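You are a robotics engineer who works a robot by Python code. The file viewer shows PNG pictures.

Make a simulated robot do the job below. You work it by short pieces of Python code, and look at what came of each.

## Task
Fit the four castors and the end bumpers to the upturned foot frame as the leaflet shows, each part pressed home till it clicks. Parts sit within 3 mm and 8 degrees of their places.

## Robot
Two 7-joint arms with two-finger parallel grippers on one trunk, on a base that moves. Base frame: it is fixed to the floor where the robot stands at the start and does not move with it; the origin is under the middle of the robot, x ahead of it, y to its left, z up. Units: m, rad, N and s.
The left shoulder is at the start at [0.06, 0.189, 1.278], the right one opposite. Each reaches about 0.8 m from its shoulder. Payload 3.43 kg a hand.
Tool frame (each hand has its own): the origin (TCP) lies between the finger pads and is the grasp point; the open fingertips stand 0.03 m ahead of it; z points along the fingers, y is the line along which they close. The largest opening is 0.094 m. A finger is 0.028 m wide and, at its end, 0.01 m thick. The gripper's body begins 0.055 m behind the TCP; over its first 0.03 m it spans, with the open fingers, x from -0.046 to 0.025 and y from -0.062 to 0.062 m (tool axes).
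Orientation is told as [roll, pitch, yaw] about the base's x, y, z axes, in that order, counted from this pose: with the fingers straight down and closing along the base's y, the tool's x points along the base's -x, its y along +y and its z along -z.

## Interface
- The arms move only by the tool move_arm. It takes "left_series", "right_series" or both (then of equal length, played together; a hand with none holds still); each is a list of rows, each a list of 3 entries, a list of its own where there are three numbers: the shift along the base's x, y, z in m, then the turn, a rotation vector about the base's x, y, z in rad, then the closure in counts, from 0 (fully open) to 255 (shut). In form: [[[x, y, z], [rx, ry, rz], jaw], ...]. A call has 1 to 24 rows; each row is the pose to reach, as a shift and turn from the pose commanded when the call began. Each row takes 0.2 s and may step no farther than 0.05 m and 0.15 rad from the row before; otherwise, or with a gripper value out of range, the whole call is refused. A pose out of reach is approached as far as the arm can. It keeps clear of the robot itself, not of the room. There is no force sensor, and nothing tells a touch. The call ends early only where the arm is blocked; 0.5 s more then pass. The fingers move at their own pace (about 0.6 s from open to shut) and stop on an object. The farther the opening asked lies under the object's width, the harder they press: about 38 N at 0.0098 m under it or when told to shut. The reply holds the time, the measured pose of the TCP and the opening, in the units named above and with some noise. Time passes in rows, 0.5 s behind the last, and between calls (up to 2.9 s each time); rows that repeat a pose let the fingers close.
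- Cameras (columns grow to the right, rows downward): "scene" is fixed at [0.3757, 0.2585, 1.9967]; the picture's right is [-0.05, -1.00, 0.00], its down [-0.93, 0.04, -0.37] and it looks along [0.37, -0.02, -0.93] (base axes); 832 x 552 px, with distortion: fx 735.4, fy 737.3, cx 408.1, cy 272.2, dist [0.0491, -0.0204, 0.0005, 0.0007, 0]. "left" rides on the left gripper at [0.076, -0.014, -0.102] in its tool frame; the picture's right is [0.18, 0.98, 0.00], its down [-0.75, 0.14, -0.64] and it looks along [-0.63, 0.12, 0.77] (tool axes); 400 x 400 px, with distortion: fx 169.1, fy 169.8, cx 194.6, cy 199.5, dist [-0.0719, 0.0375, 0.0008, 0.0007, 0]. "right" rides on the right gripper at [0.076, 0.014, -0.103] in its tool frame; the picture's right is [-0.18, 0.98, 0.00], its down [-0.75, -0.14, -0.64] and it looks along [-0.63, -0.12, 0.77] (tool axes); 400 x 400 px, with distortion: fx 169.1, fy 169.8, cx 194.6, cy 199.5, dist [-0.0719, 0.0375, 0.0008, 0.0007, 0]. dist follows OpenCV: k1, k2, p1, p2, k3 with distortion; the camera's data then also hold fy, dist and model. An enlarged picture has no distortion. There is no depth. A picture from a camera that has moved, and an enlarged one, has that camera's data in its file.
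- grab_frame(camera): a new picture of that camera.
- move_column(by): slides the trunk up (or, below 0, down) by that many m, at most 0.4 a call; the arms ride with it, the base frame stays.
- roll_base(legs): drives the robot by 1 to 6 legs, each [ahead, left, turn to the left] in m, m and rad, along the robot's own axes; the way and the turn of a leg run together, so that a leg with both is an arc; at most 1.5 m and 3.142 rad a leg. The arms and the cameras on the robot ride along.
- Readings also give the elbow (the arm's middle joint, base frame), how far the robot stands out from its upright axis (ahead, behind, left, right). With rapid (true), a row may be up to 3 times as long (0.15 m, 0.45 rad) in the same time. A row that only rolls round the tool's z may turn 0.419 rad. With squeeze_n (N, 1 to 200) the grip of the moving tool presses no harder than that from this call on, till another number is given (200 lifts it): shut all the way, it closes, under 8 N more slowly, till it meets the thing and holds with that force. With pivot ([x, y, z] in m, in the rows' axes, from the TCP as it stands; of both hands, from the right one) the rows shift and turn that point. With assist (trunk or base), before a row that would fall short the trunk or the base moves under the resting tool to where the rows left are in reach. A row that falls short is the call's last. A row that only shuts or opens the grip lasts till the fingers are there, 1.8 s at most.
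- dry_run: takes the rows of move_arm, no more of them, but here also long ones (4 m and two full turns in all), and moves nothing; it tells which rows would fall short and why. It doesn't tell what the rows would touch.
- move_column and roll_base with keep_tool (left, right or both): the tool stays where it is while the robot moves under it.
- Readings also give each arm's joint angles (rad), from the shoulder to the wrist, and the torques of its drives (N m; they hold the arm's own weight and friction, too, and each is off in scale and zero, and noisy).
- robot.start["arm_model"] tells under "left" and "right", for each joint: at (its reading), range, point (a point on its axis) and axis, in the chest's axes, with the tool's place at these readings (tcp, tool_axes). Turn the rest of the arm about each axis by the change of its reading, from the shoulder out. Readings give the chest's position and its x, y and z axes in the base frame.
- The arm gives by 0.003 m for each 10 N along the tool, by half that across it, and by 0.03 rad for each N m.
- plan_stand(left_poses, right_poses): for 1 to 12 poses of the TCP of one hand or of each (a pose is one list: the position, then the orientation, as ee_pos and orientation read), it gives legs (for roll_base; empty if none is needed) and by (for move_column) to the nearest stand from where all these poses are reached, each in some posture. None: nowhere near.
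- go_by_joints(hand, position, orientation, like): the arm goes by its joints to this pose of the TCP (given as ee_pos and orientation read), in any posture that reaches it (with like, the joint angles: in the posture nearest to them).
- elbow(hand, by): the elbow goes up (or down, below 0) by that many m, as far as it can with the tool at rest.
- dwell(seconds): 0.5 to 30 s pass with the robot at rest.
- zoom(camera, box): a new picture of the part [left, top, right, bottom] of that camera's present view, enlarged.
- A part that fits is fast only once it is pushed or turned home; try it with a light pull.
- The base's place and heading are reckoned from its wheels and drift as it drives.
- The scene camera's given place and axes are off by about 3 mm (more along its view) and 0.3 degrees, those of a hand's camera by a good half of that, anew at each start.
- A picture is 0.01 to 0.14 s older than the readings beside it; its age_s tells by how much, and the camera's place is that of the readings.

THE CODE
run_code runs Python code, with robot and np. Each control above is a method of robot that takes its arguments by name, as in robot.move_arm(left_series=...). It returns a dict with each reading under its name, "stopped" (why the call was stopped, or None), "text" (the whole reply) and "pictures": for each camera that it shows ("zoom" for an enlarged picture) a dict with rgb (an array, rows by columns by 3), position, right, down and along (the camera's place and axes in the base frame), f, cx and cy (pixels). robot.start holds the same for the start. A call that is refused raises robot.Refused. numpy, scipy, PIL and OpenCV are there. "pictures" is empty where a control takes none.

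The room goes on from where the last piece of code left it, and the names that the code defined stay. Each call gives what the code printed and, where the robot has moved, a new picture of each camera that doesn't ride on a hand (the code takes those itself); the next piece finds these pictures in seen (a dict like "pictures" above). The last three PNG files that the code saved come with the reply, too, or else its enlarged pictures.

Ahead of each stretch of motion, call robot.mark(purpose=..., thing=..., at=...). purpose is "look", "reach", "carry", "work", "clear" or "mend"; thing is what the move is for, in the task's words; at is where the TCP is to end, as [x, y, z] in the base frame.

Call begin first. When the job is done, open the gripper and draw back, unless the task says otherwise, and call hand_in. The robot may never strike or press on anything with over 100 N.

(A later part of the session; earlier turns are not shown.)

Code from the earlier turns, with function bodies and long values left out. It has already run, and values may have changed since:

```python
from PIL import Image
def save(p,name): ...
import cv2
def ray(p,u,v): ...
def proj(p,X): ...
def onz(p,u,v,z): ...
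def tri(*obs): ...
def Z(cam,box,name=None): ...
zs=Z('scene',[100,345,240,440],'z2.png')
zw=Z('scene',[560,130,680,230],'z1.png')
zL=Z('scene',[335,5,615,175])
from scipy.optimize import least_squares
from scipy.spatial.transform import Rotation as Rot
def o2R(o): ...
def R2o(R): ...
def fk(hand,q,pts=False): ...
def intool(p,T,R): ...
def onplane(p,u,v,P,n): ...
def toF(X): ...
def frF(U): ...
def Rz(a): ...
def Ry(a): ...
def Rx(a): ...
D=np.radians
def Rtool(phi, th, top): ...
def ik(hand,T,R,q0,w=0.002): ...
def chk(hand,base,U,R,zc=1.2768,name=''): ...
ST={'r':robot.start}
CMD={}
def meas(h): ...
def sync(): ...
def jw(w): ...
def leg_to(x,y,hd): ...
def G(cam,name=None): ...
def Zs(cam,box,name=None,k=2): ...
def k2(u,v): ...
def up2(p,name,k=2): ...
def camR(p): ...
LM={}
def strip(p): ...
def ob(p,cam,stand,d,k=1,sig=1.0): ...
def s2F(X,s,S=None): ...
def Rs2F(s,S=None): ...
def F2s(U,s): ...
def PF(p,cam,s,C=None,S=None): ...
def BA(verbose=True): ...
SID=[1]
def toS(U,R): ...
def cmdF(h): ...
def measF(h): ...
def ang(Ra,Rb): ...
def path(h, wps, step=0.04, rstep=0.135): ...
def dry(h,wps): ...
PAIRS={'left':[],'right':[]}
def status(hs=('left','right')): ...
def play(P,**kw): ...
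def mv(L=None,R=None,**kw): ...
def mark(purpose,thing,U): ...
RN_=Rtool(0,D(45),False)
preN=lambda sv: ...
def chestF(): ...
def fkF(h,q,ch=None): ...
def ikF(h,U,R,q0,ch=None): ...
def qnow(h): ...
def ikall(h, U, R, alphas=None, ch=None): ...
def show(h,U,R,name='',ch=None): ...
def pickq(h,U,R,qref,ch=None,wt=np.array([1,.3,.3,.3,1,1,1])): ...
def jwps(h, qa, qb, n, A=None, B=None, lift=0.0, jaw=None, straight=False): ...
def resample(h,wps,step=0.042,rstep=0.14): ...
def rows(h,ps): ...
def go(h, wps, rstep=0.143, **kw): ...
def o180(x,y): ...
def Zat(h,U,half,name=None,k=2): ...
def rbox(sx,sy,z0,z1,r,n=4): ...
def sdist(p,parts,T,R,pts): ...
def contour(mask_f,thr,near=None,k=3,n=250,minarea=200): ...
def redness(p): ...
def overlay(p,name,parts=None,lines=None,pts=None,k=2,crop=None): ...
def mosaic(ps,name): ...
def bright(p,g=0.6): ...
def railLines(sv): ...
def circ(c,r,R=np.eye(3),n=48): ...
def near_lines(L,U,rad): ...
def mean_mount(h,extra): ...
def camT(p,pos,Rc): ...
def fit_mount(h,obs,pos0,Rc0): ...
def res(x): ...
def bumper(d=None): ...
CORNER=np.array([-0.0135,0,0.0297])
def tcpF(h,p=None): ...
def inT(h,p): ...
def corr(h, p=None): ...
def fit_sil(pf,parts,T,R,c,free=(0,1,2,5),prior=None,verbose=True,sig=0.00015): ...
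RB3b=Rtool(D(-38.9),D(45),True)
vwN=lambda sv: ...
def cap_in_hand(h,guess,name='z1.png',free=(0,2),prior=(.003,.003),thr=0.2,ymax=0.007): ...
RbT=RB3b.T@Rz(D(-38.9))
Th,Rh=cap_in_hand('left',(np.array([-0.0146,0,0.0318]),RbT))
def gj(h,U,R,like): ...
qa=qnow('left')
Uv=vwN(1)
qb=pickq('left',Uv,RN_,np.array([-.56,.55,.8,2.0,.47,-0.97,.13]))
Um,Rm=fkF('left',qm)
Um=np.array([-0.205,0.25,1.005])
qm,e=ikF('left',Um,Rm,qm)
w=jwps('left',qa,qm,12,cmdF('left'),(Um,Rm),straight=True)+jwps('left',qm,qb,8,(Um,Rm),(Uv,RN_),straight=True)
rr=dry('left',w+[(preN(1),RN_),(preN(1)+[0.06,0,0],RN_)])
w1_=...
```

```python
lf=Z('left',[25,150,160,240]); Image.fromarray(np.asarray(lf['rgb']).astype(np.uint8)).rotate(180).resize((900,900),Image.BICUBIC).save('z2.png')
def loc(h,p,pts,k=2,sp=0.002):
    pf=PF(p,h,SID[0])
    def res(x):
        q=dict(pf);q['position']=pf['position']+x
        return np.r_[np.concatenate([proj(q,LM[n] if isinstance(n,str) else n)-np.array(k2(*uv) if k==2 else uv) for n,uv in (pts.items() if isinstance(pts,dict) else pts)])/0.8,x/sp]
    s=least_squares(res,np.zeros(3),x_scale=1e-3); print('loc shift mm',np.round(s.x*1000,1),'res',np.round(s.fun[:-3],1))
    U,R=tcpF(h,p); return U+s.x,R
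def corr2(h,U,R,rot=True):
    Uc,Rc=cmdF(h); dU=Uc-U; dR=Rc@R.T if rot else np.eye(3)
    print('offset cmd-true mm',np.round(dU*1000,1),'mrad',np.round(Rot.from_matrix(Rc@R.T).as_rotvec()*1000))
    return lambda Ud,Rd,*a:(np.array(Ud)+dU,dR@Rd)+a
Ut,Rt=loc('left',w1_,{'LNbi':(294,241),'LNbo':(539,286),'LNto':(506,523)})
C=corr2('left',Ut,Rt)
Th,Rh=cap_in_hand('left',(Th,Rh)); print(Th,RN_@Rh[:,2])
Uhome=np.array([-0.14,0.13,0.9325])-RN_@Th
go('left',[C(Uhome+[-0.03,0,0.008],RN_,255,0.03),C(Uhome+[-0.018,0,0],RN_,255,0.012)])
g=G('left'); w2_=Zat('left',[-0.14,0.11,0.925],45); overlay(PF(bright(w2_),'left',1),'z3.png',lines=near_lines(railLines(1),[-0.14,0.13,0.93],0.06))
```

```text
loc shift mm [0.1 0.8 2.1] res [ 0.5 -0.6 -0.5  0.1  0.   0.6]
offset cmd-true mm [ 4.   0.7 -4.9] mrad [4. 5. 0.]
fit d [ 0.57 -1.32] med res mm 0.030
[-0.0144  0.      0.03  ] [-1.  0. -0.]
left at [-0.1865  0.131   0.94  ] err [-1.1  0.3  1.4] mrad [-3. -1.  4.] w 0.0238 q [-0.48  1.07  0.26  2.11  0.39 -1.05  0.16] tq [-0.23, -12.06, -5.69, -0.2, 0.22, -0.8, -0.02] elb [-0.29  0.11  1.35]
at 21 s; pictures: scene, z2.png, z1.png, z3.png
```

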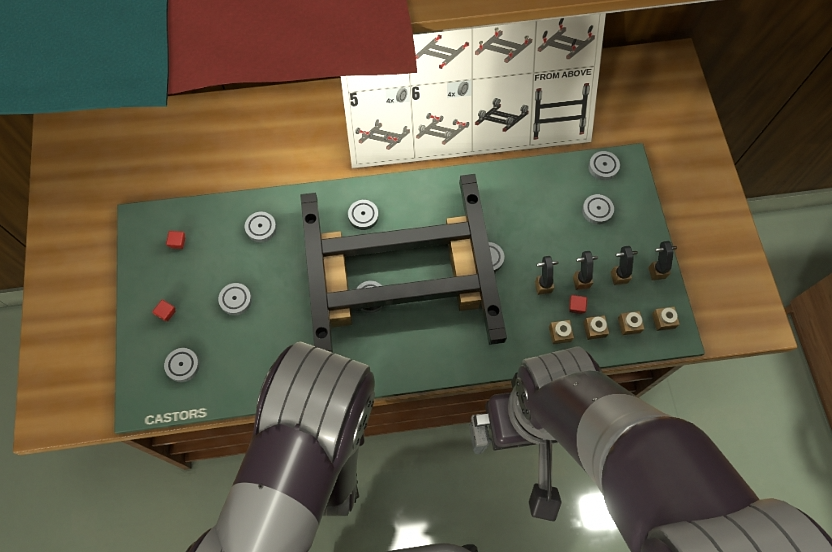

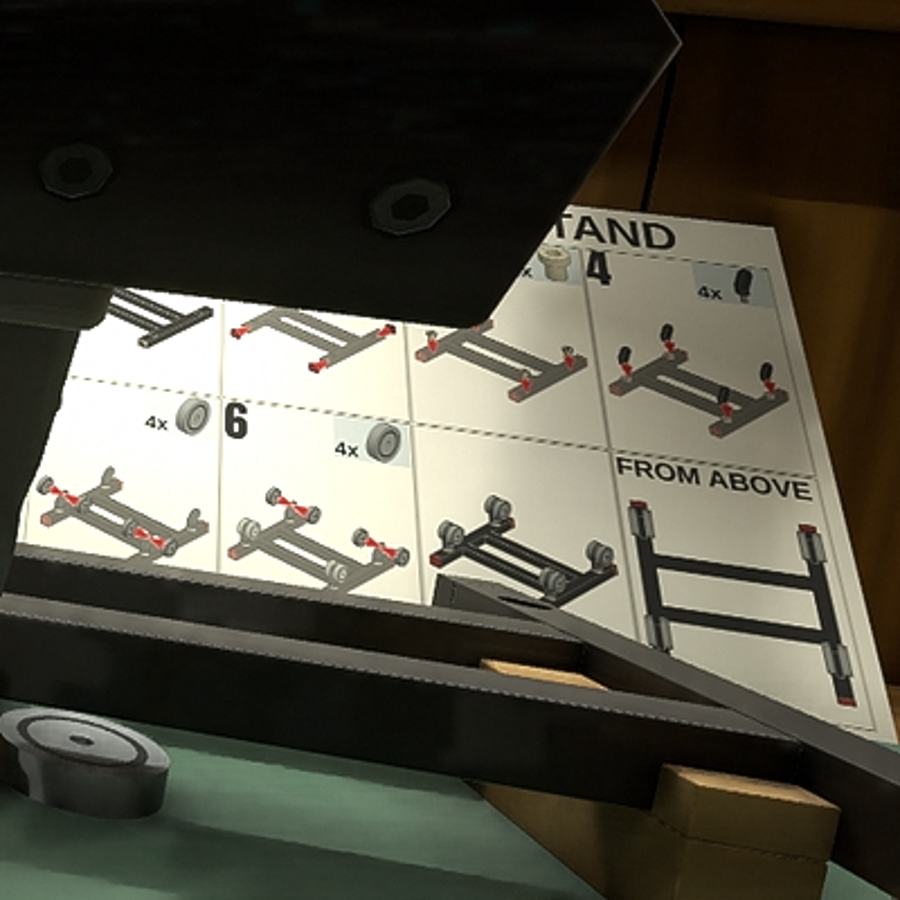

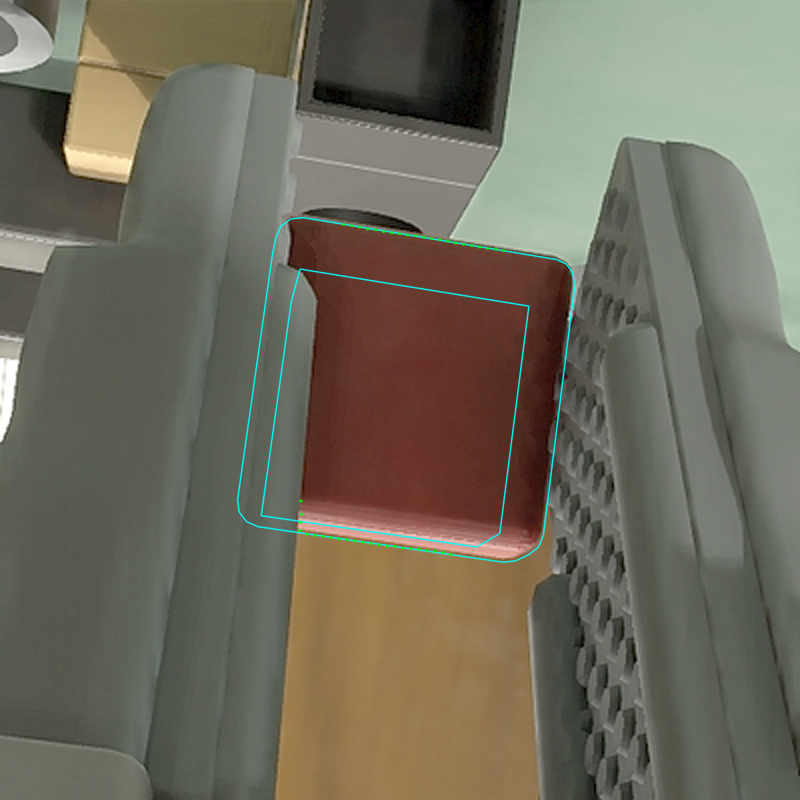

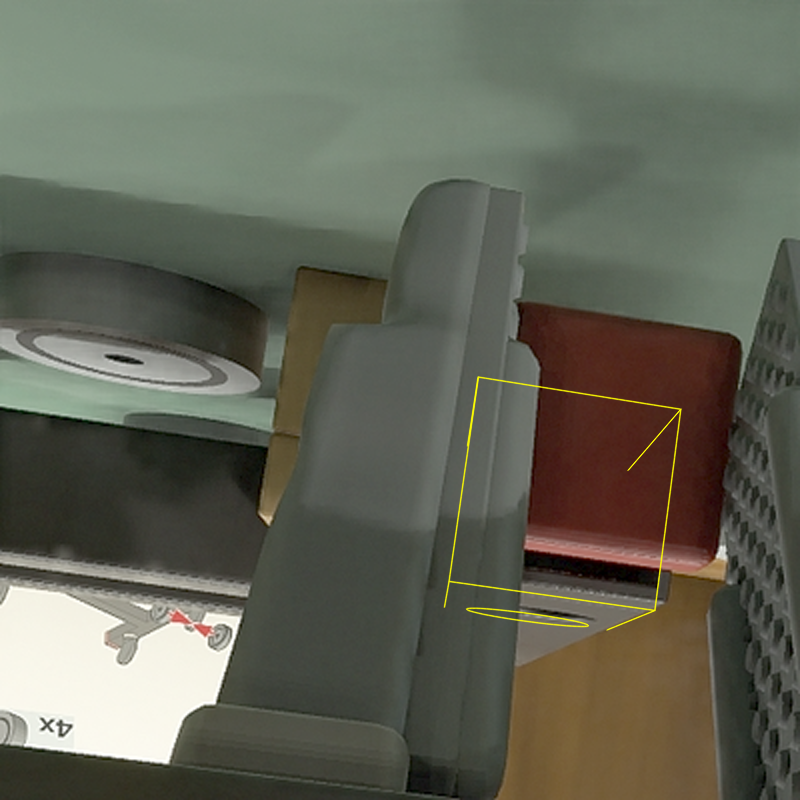

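```python
w3_=Zat('left',[-0.14,0.135,0.945],18); up2(bright(w3_),'z1.png')
Ut,Rt=loc('left',w2_,{'LNto':(668,602)})
print('bumper at',Ut+Rt@Th,'axis',Rt@Rh[:,2]); C=corr2('left',Ut,Rt)
```

```text
loc shift mm [ 0.3 -1.5  1.2] res [-0.1  0. ]
bumper at [-0.1588  0.1306  0.9312] axis [-1.     -0.0026  0.0022]
offset cmd-true mm [ 4.8  0.2 -3.7] mrad [ 4.  3. -3.]
at 21 s; pictures: z1.png
```

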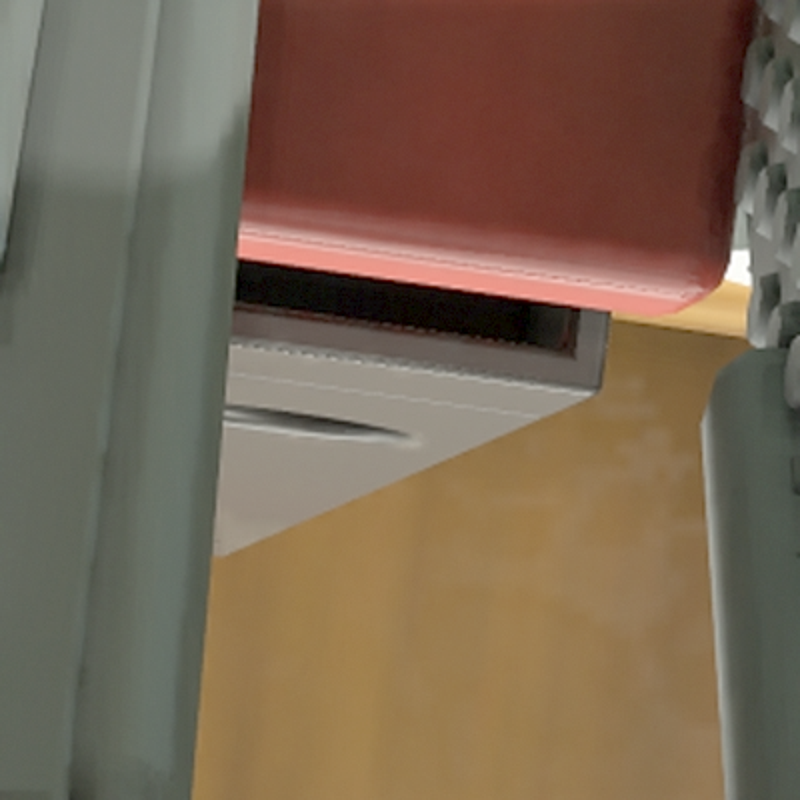

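```python
def tq(h): return np.array(ST['r'][h+'_joint torques'])
def force(h,t0):
    c,Cc=chestF(); T,R,P,Ax=fk(h,qnow(h),True)
    J=np.array([np.cross(a,T-p) for a,p in zip(Ax,P)])@Cc.T
    w=1/np.array([.4,.6,.5,.3,.15,.15,.1]); F=np.linalg.lstsq(J*w[:,None],(tq(h)-t0)*w,rcond=None)[0]
    print('force by hand ~',np.round(F,1)); return F
t0=tq('left')
mark('work','end bumper',Uhome)
go('left',[C(Uhome+[-0.016,0,0],RN_,255,0.004),C(Uhome+[0.001,0,0],RN_,255,0.005)])
force('left',t0)
w3_=Zat('left',[-0.14,0.135,0.945],25); up2(bright(w3_),'z1.png')
```

```text
left at [-0.171   0.1302  0.9421] err [-5.4 -0.   2.2] mrad [-2.  1.  3.] w 0.0238 q [-0.46  1.07  0.24  2.07  0.37 -1.    0.12] tq [0.11, -12.84, -8.21, -3.65, 0.04, -1.62, 0.07] elb [-0.29  0.12  1.36]
force by hand ~ [ 9.7 -1.7 -4.9]
at 22 s; pictures: scene, z1.png
```

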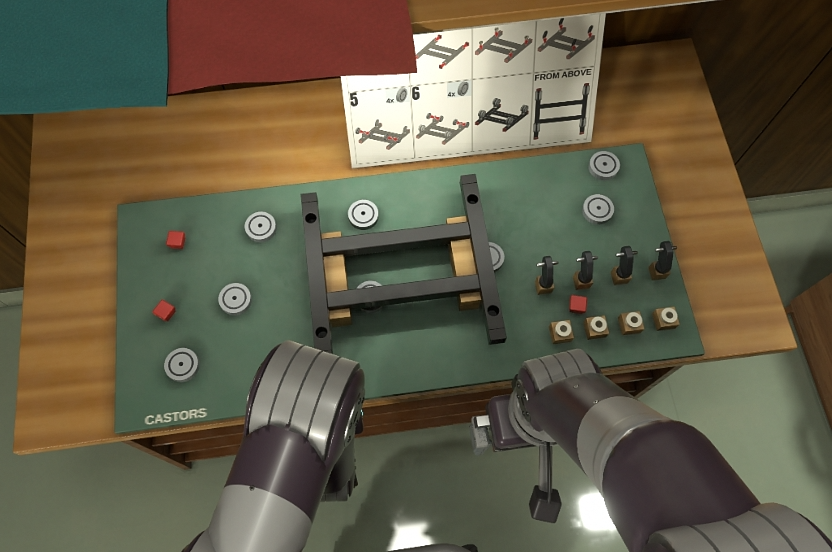

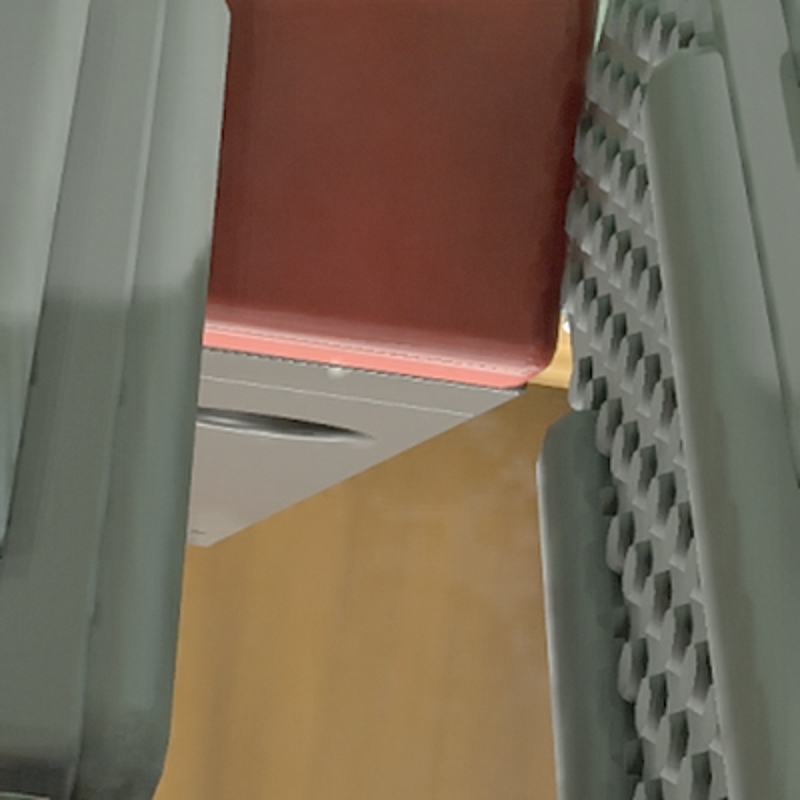

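```python
go('left',[C(Uhome+[0.008,0,0],RN_,255,0.0035)])
force('left',t0)
w3_=Zat('left',[-0.14,0.135,0.945],25); up2(bright(w3_),'z1.png')
sf=Z('scene',[290,180,400,270]); overlay(PF(sf,'scene',None),'z2.png',lines=railLines(1),k=1)
```

```text
left at [-0.1709  0.1304  0.9421] err [-12.3   0.1   2.2] mrad [-4.  2. -5.] w 0.0238 q [-0.45  1.07  0.24  2.06  0.37 -0.99  0.12] tq [3.19, -16.42, -12.91, -8.47, 0.51, -3.33, -0.07] elb [-0.29  0.12  1.36]
force by hand ~ [24.4  0.7 -7. ]
at 23 s; pictures: scene, z1.png, z2.png
```

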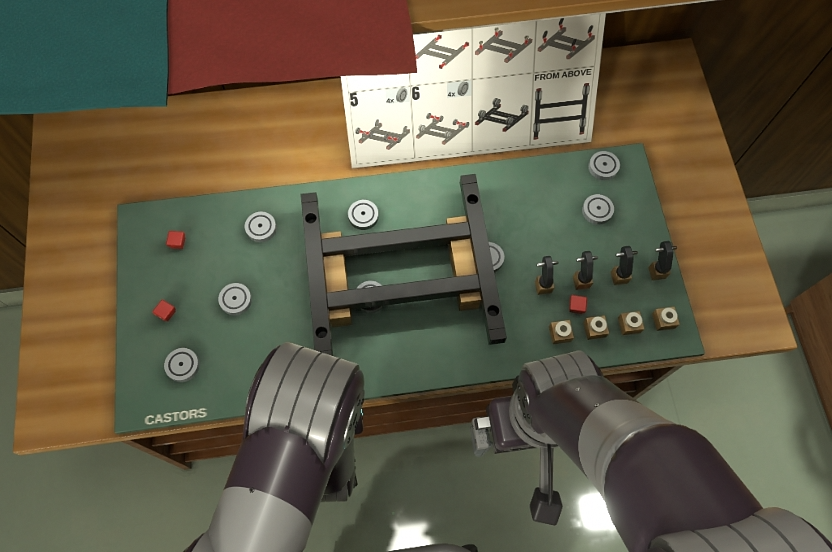

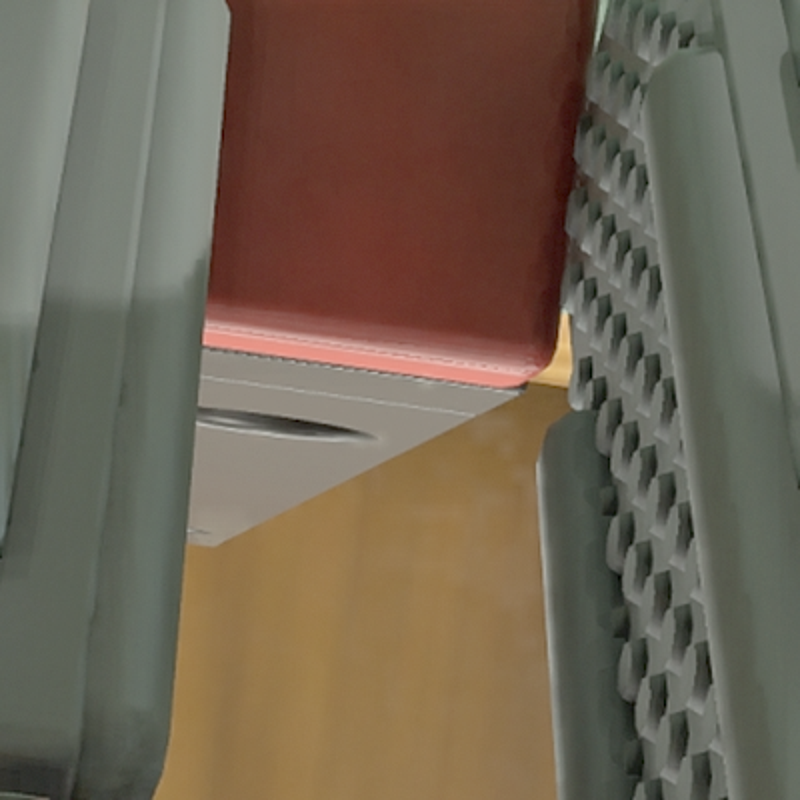

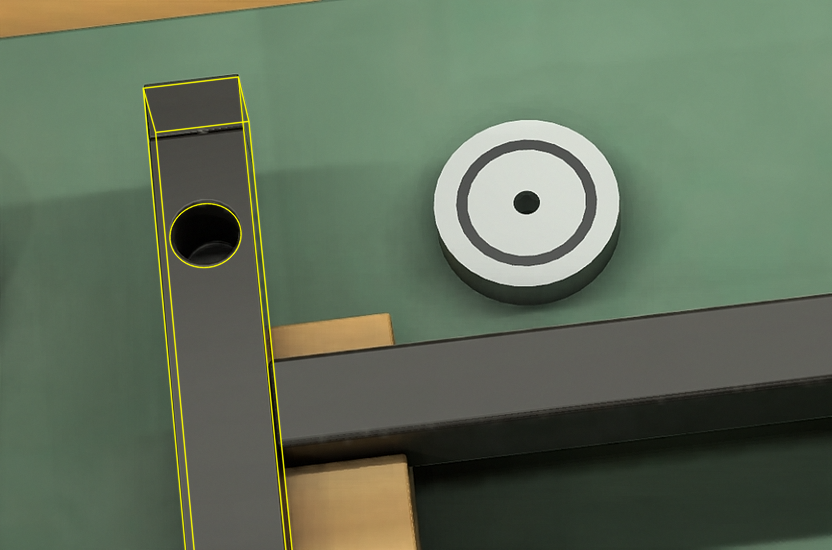

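```python
s1=Zat('right',[-0.142,0.13,0.935],22); up2(bright(s1),'z1.png')
s2=Zat('scene',[-0.13,0.13,0.94],20,'z2.png')
```

```text
at 23 s; pictures: z1.png, z2.png
```

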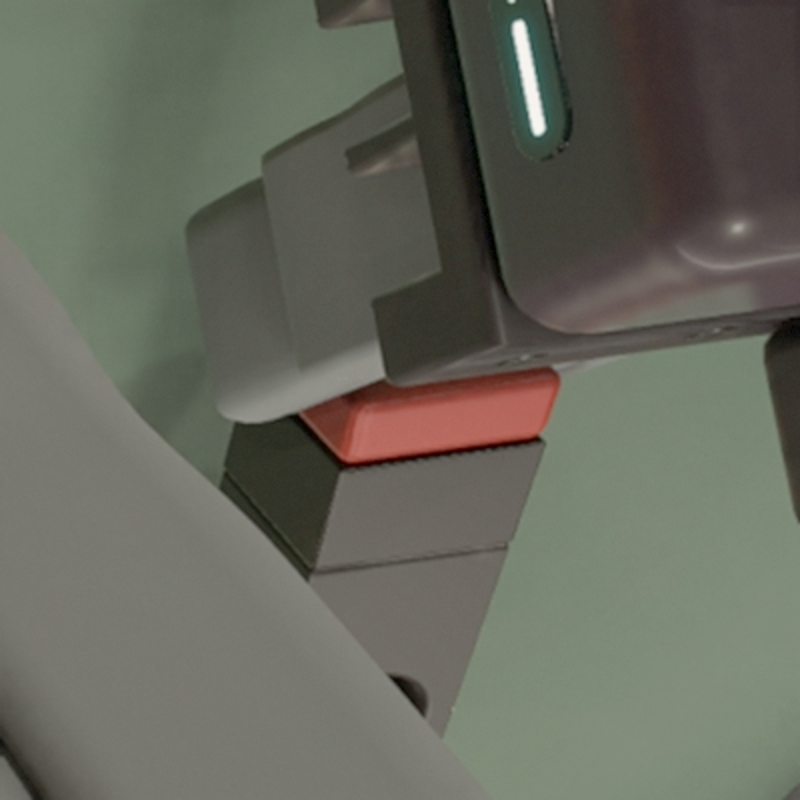

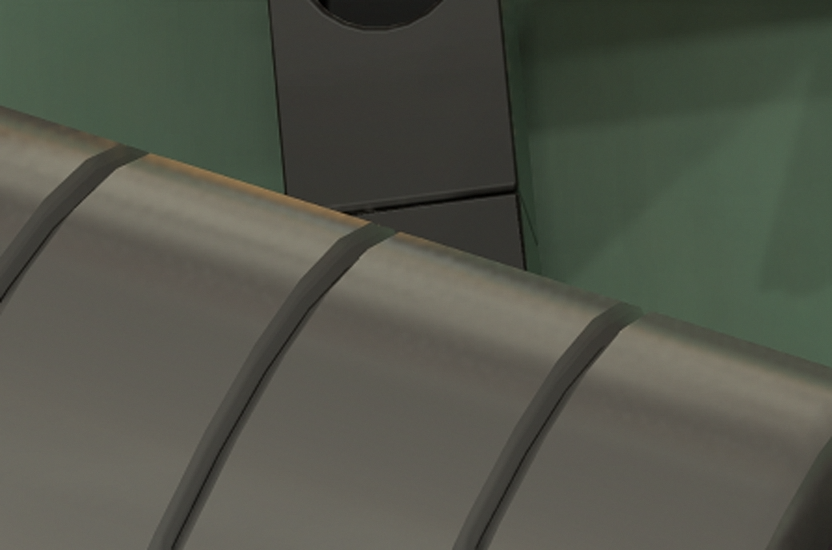

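```python
go('left',[C(Uhome+[-0.009,0,0],RN_,255,0.006)])
force('left',t0)
s1=Zat('right',[-0.142,0.13,0.935],22); up2(bright(s1),'z1.png')
```

```text
left at [-0.1775  0.1278  0.9405] err [-1.9 -2.5  0.6] mrad [-4. -5.  1.] w 0.0238 q [-0.47  1.06  0.26  2.08  0.38 -1.03  0.14] tq [0.09, -11.34, -5.97, -0.77, 0.1, -0.8, -0.05] elb [-0.29  0.12  1.35]
force by hand ~ [ 2.3 -0.3 -2.8]
at 24 s; pictures: scene, z1.png
```

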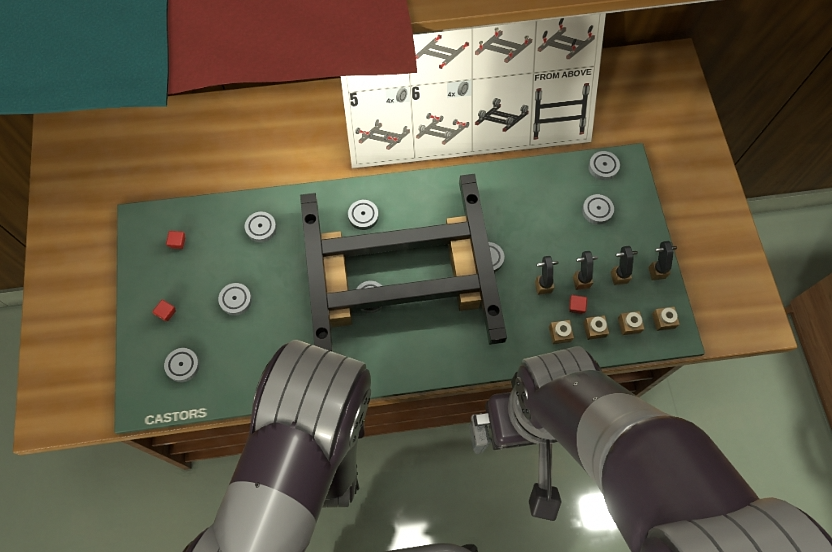

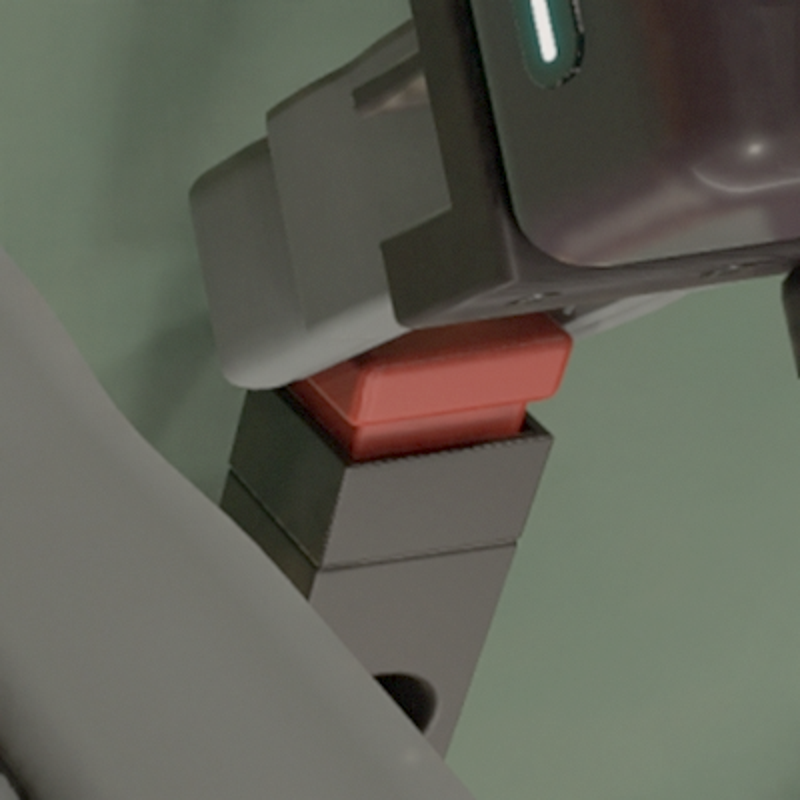

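```python
s1=Zat('right',[-0.150,0.122,0.935],16); pf=PF(s1,'right',1)
Ut,Rt=tcpF('left'); cc=contour(redness(s1),0.25,n=400)
up2(bright(s1,0.5),'z1.png')
def finger(w,sy,th=0.011):
    return np.array([[x,sy*(w/2+y),z] for x in(-0.0135,0.0135) for y in(0.001,0.004) for z in(0.0297,0.0)])
parts=[V@(Rt@Rh).T+Ut+Rt@Th for V in bumper()]+[finger(0.0238,sy)@Rt.T+Ut for sy in(-1,1)]
overlay(bright(pf,0.5),'z2.png',parts=parts,lines=near_lines(railLines(1),[-0.14,0.13,0.93],0.03),pts=cc[::3])
Th2,_=cap_in_hand('left',(Th,Rh),name='z3.png'); print(Th2,Rh.T@(CORNER-Th2))
```

```text
fit d [ 0.13 -0.48] med res mm 0.058
[-0.0142  0.      0.0295] [ 0.0006 -0.      0.0004]
at 24 s; pictures: z1.png, z2.png, z3.png
```

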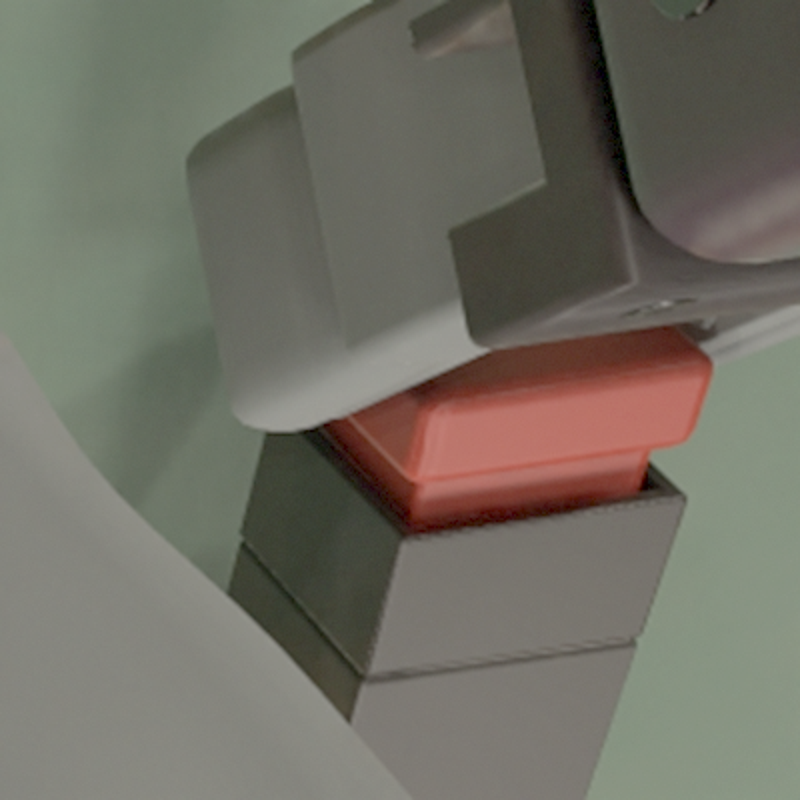

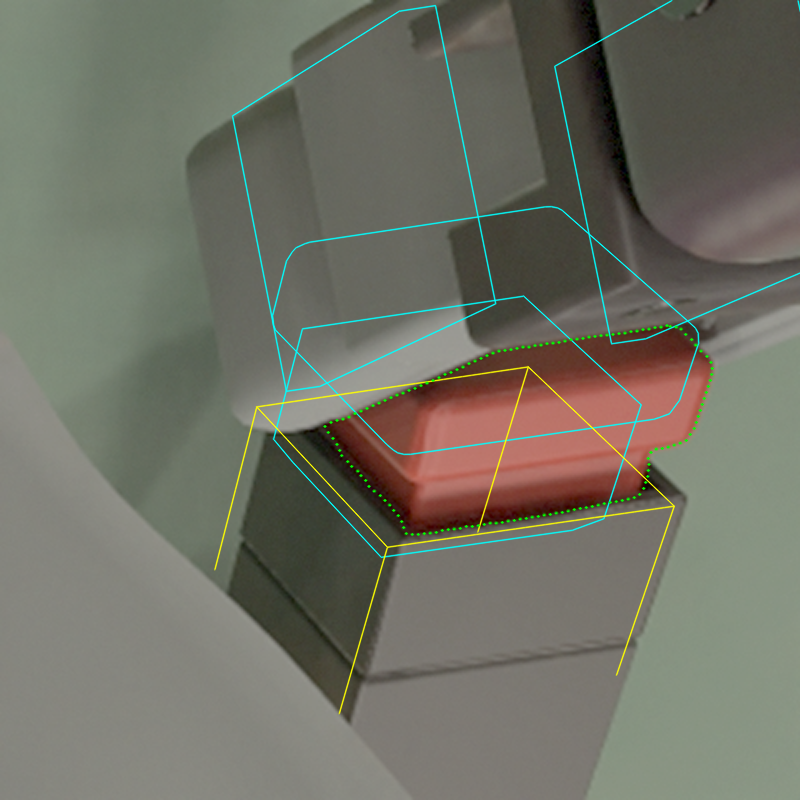

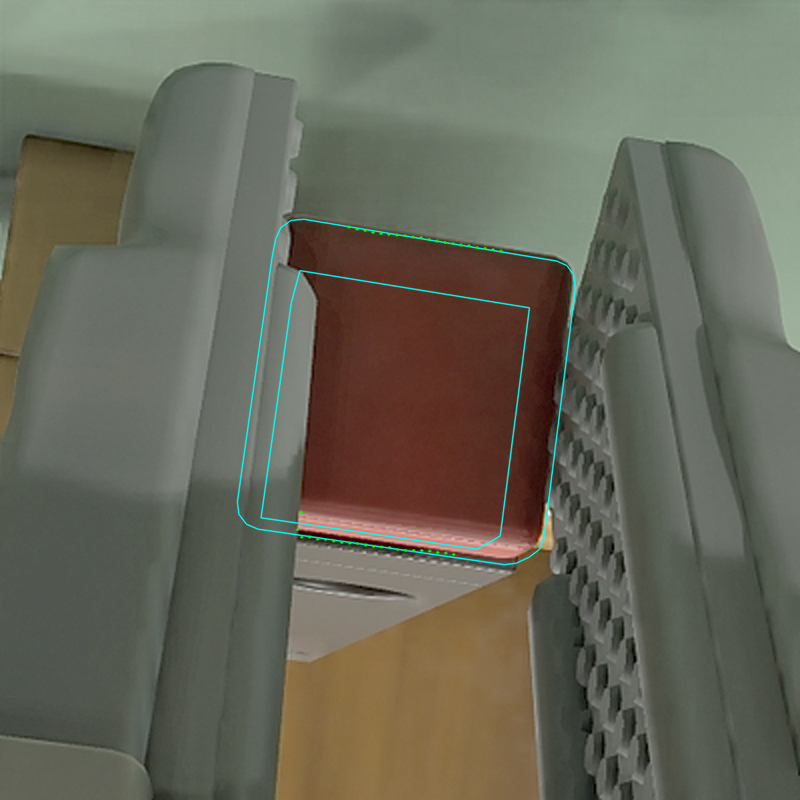

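```python
mark('mend','end bumper',Uhome)
go('left',[C(Uhome+[-0.032,0,0],RN_,255,0.012)])
w3_=Zat('left',[-0.14,0.135,0.945],25); up2(bright(w3_),'z2.png'); t0=tq('left')
go('left',[C(Uhome+[-0.016,0,-0.0005],RN_,255,0.012),C(Uhome+[0.0,0,-0.0005],RN_,255,0.006),C(Uhome+[0.012,0,-0.0005],RN_,255,0.004)])
force('left',t0)
s1p=Zat('right',[-0.150,0.122,0.935],16); up2(bright(s1p,0.5),'z1.png')
```

```text
left at [-0.1999  0.1298  0.9412] err [-1.3 -0.5  1.3] mrad [-2. -4.  5.] w 0.0238 q [-0.52  1.05  0.3   2.12  0.4  -1.09  0.18] tq [0.09, -11.79, -5.53, 0.07, 0.17, -0.79, -0.01] elb [-0.3   0.1   1.35]
left at [-0.1704  0.1308  0.942 ] err [-15.8   0.6   2.6] mrad [-0. 10. -4.] w 0.0238 q [-0.44  1.06  0.25  2.05  0.36 -0.97  0.1 ] tq [3.62, -17.75, -14.45, -9.88, 0.57, -4.08, -0.04] elb [-0.29  0.12  1.36]
force by hand ~ [28.2  0.5 -5.7]
at 27 s; pictures: scene, z2.png, z1.png
```

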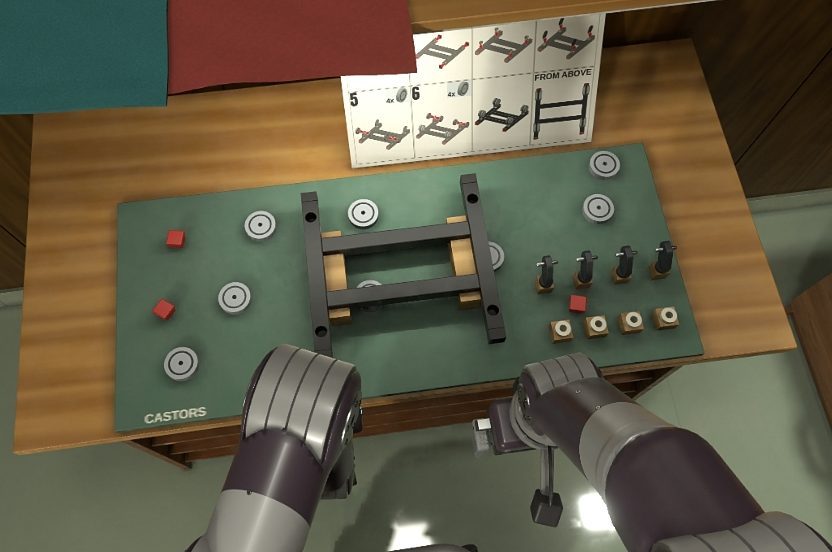

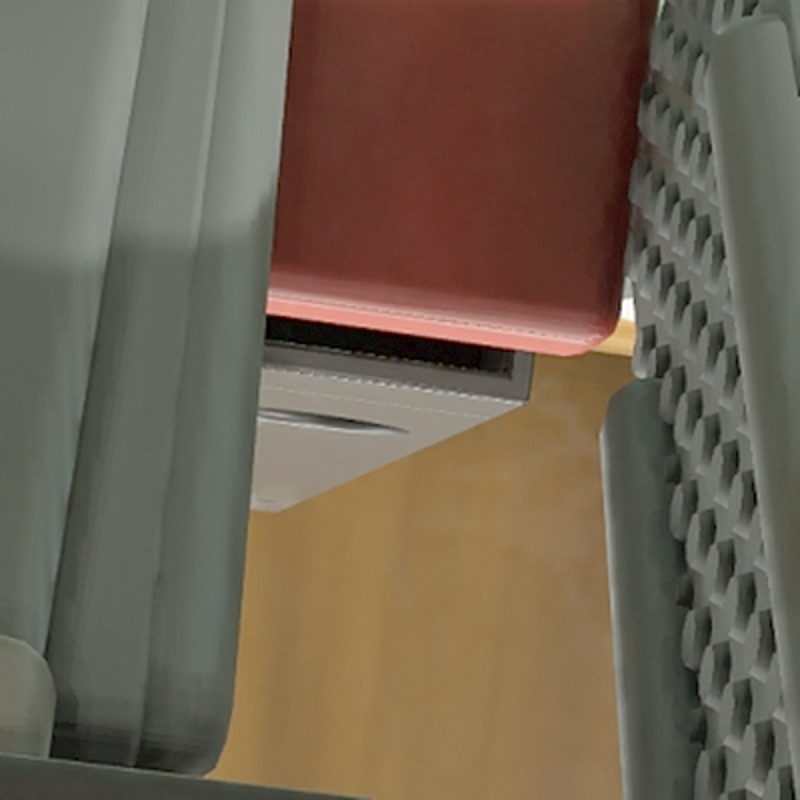

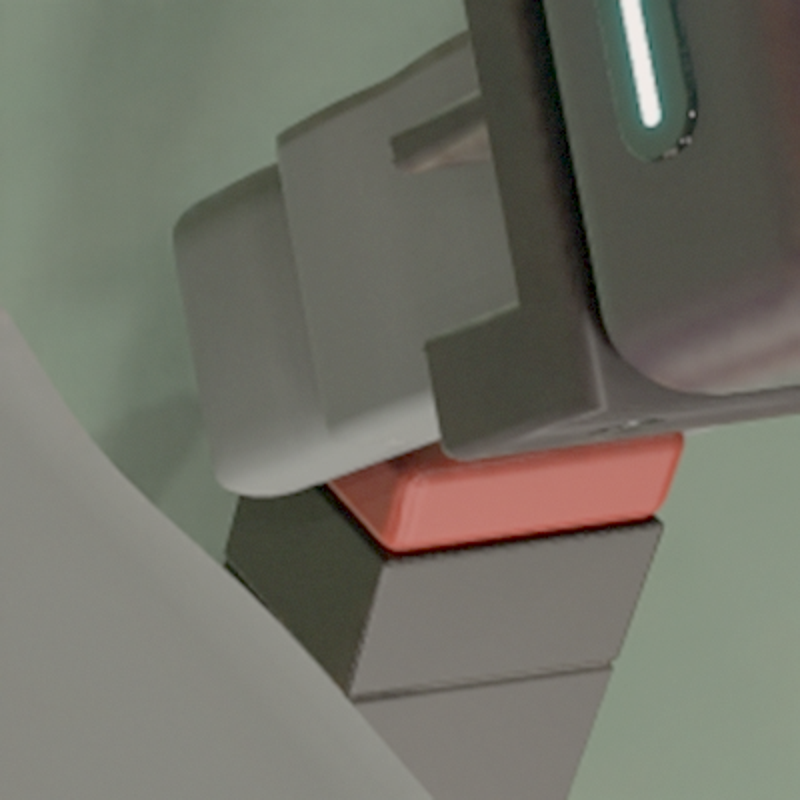

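```python
mark('work','end bumper',Uhome)
go('left',[C(Uhome+[-0.008,0,-0.0005],RN_,255,0.007)])
force('left',t0)
s1=Zat('right',[-0.150,0.122,0.935],16); up2(bright(s1,0.5),'z1.png')
def shift(pa,pb,box):
    a=np.asarray(pa['rgb']).astype(np.float32).mean(2)[box[1]:box[3],box[0]:box[2]];b=np.asarray(pb['rgb']).astype(np.float32).mean(2)[box[1]:box[3],box[0]:box[2]]
    (dx,dy),_=cv2.phaseCorrelate(a,b,cv2.createHanningWindow(a.shape[::-1],cv2.CV_32F)); return np.round([dx,dy],1)
zs2=Z('scene',[100,345,240,440]);zw2=Z('scene',[560,130,680,230]);zL2=Z('scene',[335,5,615,175])
print('text',shift(zs,zs2,[250,340,650,480]),'table edge',shift(zs,zs2,[0,440,200,550]),'W8',shift(zw,zw2,[230,100,430,290]),'leaflet',shift(zL,zL2,[250,280,700,450]))
```

```text
left at [-0.1767  0.1287  0.9405] err [-2.1 -1.5  1.1] mrad [-2. -4.  1.] w 0.0238 q [-0.47  1.05  0.28  2.07  0.38 -1.02  0.13] tq [-0.23, -11.25, -5.98, -0.78, -0.03, -0.66, -0.1] elb [-0.29  0.11  1.36]
force by hand ~ [ 2.5 -1.3 -3.6]
text [-2.2 -8. ] table edge [-0.5  0.6] W8 [ 0.2 -1.1] leaflet [-0. -0.]
at 28 s; pictures: scene, z1.png
```

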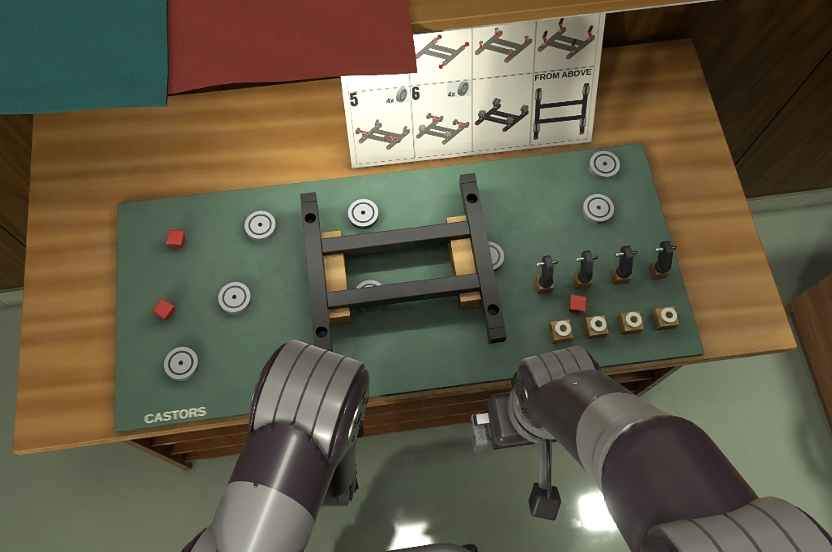

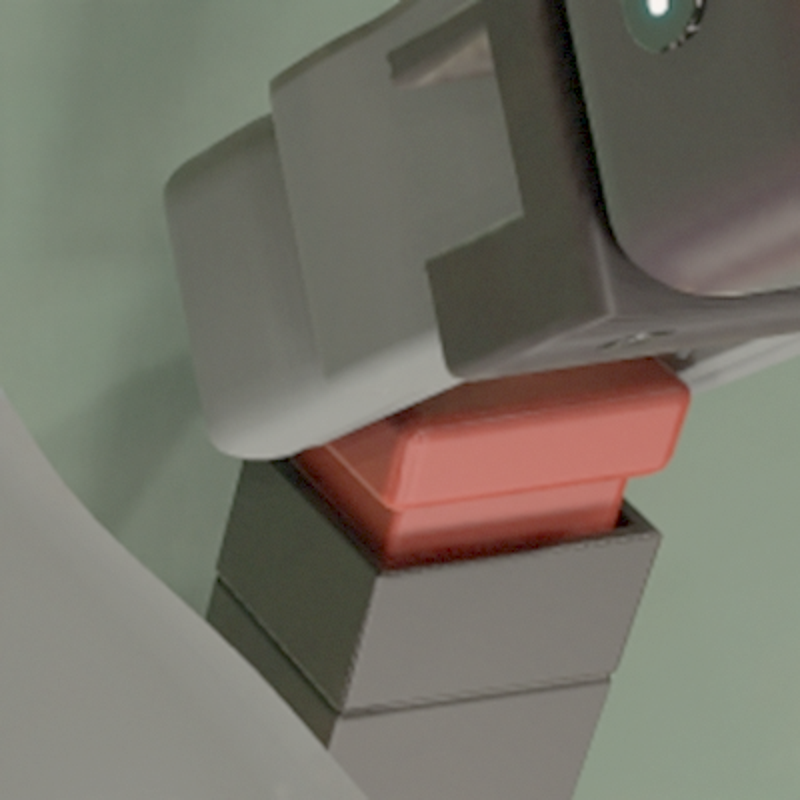

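```python
mark('mend','end bumper',Uhome)
X=lambda x,j,s=0.005: C(Uhome+[x,0,-0.0005],RN_,j,s)
go('left',[X(-0.002,255)]); force('left',t0)
go('left',[(None,None,jw(0.031))])
go('left',[X(-0.0055,jw(0.031))])
s1=Zat('right',[-0.150,0.122,0.935],16); up2(bright(s1,0.5),'z1.png')
go('left',[(None,None,255)])
Th2,_=cap_in_hand('left',(Th+RN_.T@[0.0035,0,0],Rh),name='z3.png'); print(Th2,Rh.T@(CORNER-Th2))
go('left',[X(0.004,255,0.003)]); force('left',t0)
s1p2=Zat('right',[-0.150,0.122,0.935],16); up2(bright(s1p2,0.5),'z2.png')
```

```text
left at [-0.1706  0.1296  0.941 ] err [-2.1 -0.7  1.6] mrad [-2.  1.  0.] w 0.0238 q [-0.46  1.05  0.27  2.06  0.38 -1.    0.12] tq [-0.06, -11.46, -5.88, -1.05, -0.08, -0.54, -0.06] elb [-0.29  0.12  1.36]
force by hand ~ [ 3.5 -1.5 -4.9]
left at [-0.1694  0.1276  0.9409] err [-0.8 -2.6  1.5] mrad [-2.  1.  0.] w 0.0305 q [-0.46  1.06  0.27  2.05  0.38 -1.    0.12] tq [0.3, -11.81, -6.04, -0.96, 0.09, -0.8, -0.05] elb [-0.29  0.12  1.36]
left at [-0.1742  0.1289  0.9408] err [-2.1 -1.4  1.4] mrad [-2.  1.  0.] w 0.0305 q [-0.47  1.05  0.27  2.06  0.38 -1.01  0.13] tq [-0.07, -12.07, -5.89, -0.49, 0.16, -0.88, -0.02] elb [-0.29  0.12  1.36]
left at [-0.1744  0.1289  0.9408] err [-2.3 -1.3  1.4] mrad [-0. -1.  1.] w 0.0233 q [-0.47  1.05  0.27  2.06  0.38 -1.01  0.13] tq [-0.3, -12.19, -6.32, -0.84, -0.02, -0.91, -0.05] elb [-0.29  0.12  1.36]
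fit d [-1.52  1.04] med res mm 0.059
[-0.0184  0.      0.0335] [ 0.0007 -0.      0.0062]
left at [-0.1726  0.1296  0.9405] err [-10.1  -0.6   1.1] mrad [-0.  5. -1.] w 0.0233 q [-0.45  1.05  0.27  2.05  0.37 -0.99  0.12] tq [1.52, -15.88, -11.01, -6.1, 0.29, -2.9, -0.04] elb [-0.29  0.12  1.36]
force by hand ~ [16.4 -0.9 -2.2]
at 32 s; pictures: scene, z1.png, z3.png, z2.png
```

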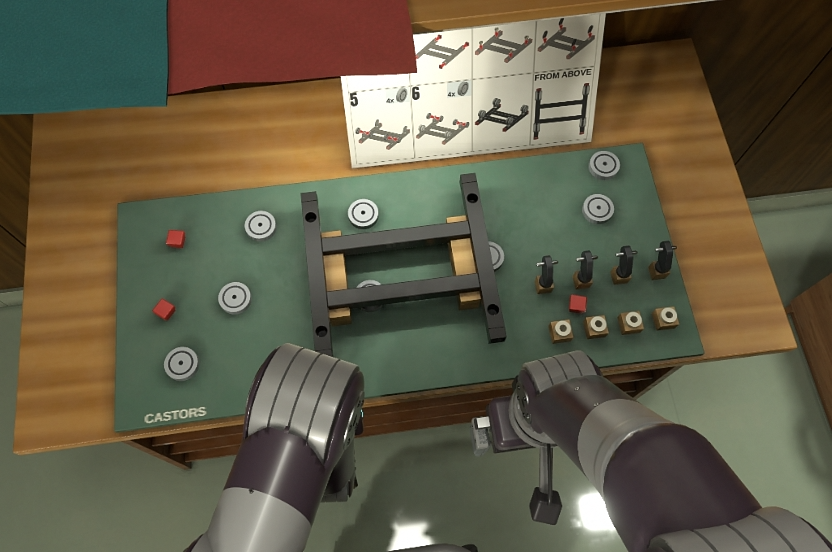

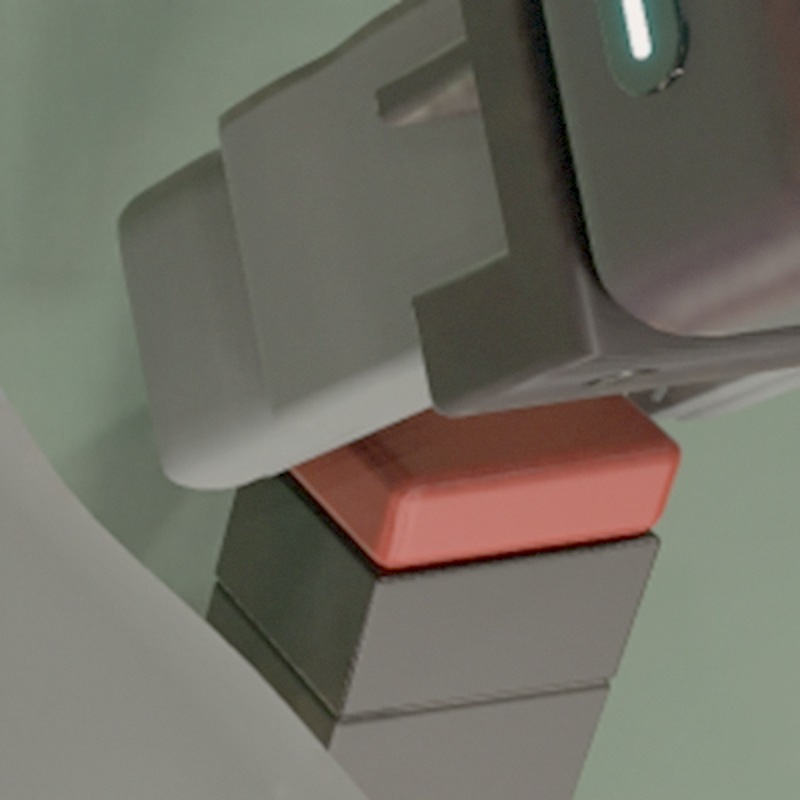

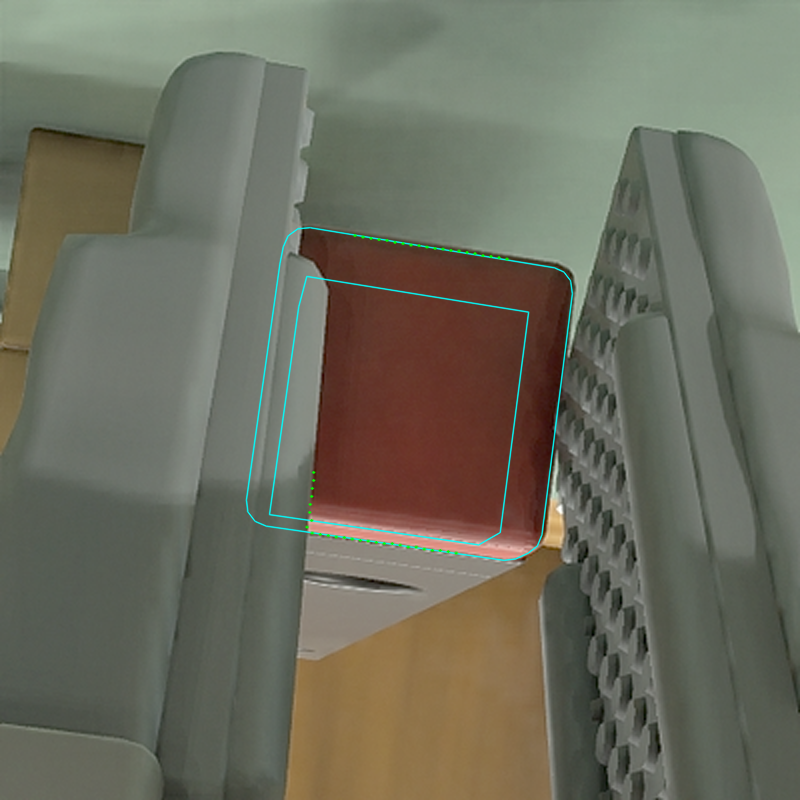

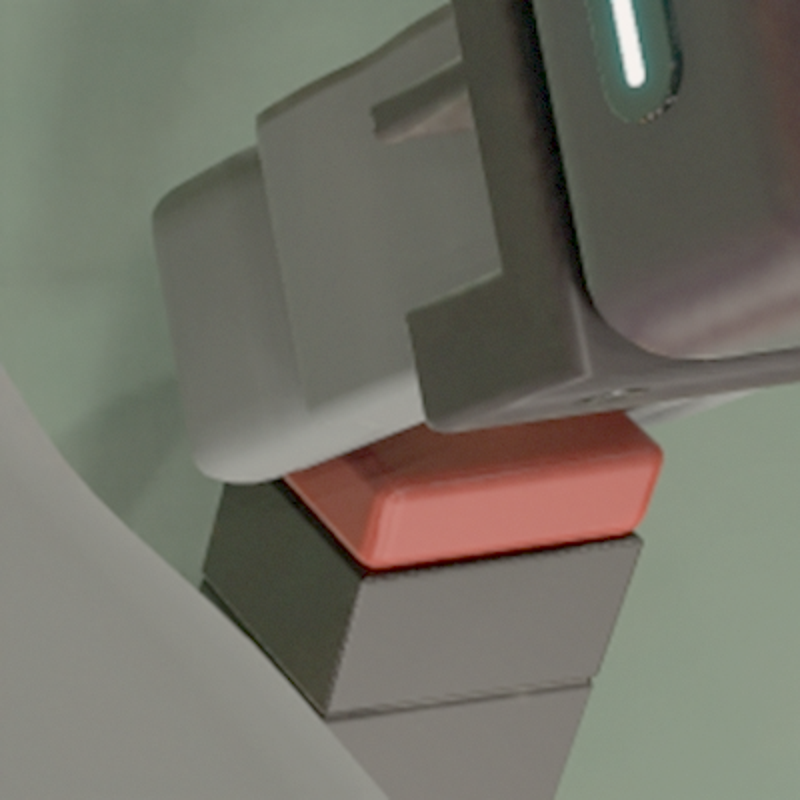

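```python
mark('work','end bumper',Uhome)
go('left',[X(-0.008,255,0.004)]); force('left',t0)
s1=Zat('right',[-0.150,0.122,0.935],16); up2(bright(s1,0.5),'z1.png')
```

```text
left at [-0.173   0.1289  0.943 ] err [ 1.6 -1.4  3.6] mrad [-4. -1.  0.] w 0.0233 q [-0.47  1.05  0.28  2.06  0.38 -1.01  0.13] tq [-1.41, -9.81, -4.21, 0.65, -0.35, 0.08, -0.04] elb [-0.29  0.12  1.36]
force by hand ~ [-1.9 -2.8 -4.6]
at 32 s; pictures: scene, z1.png
```

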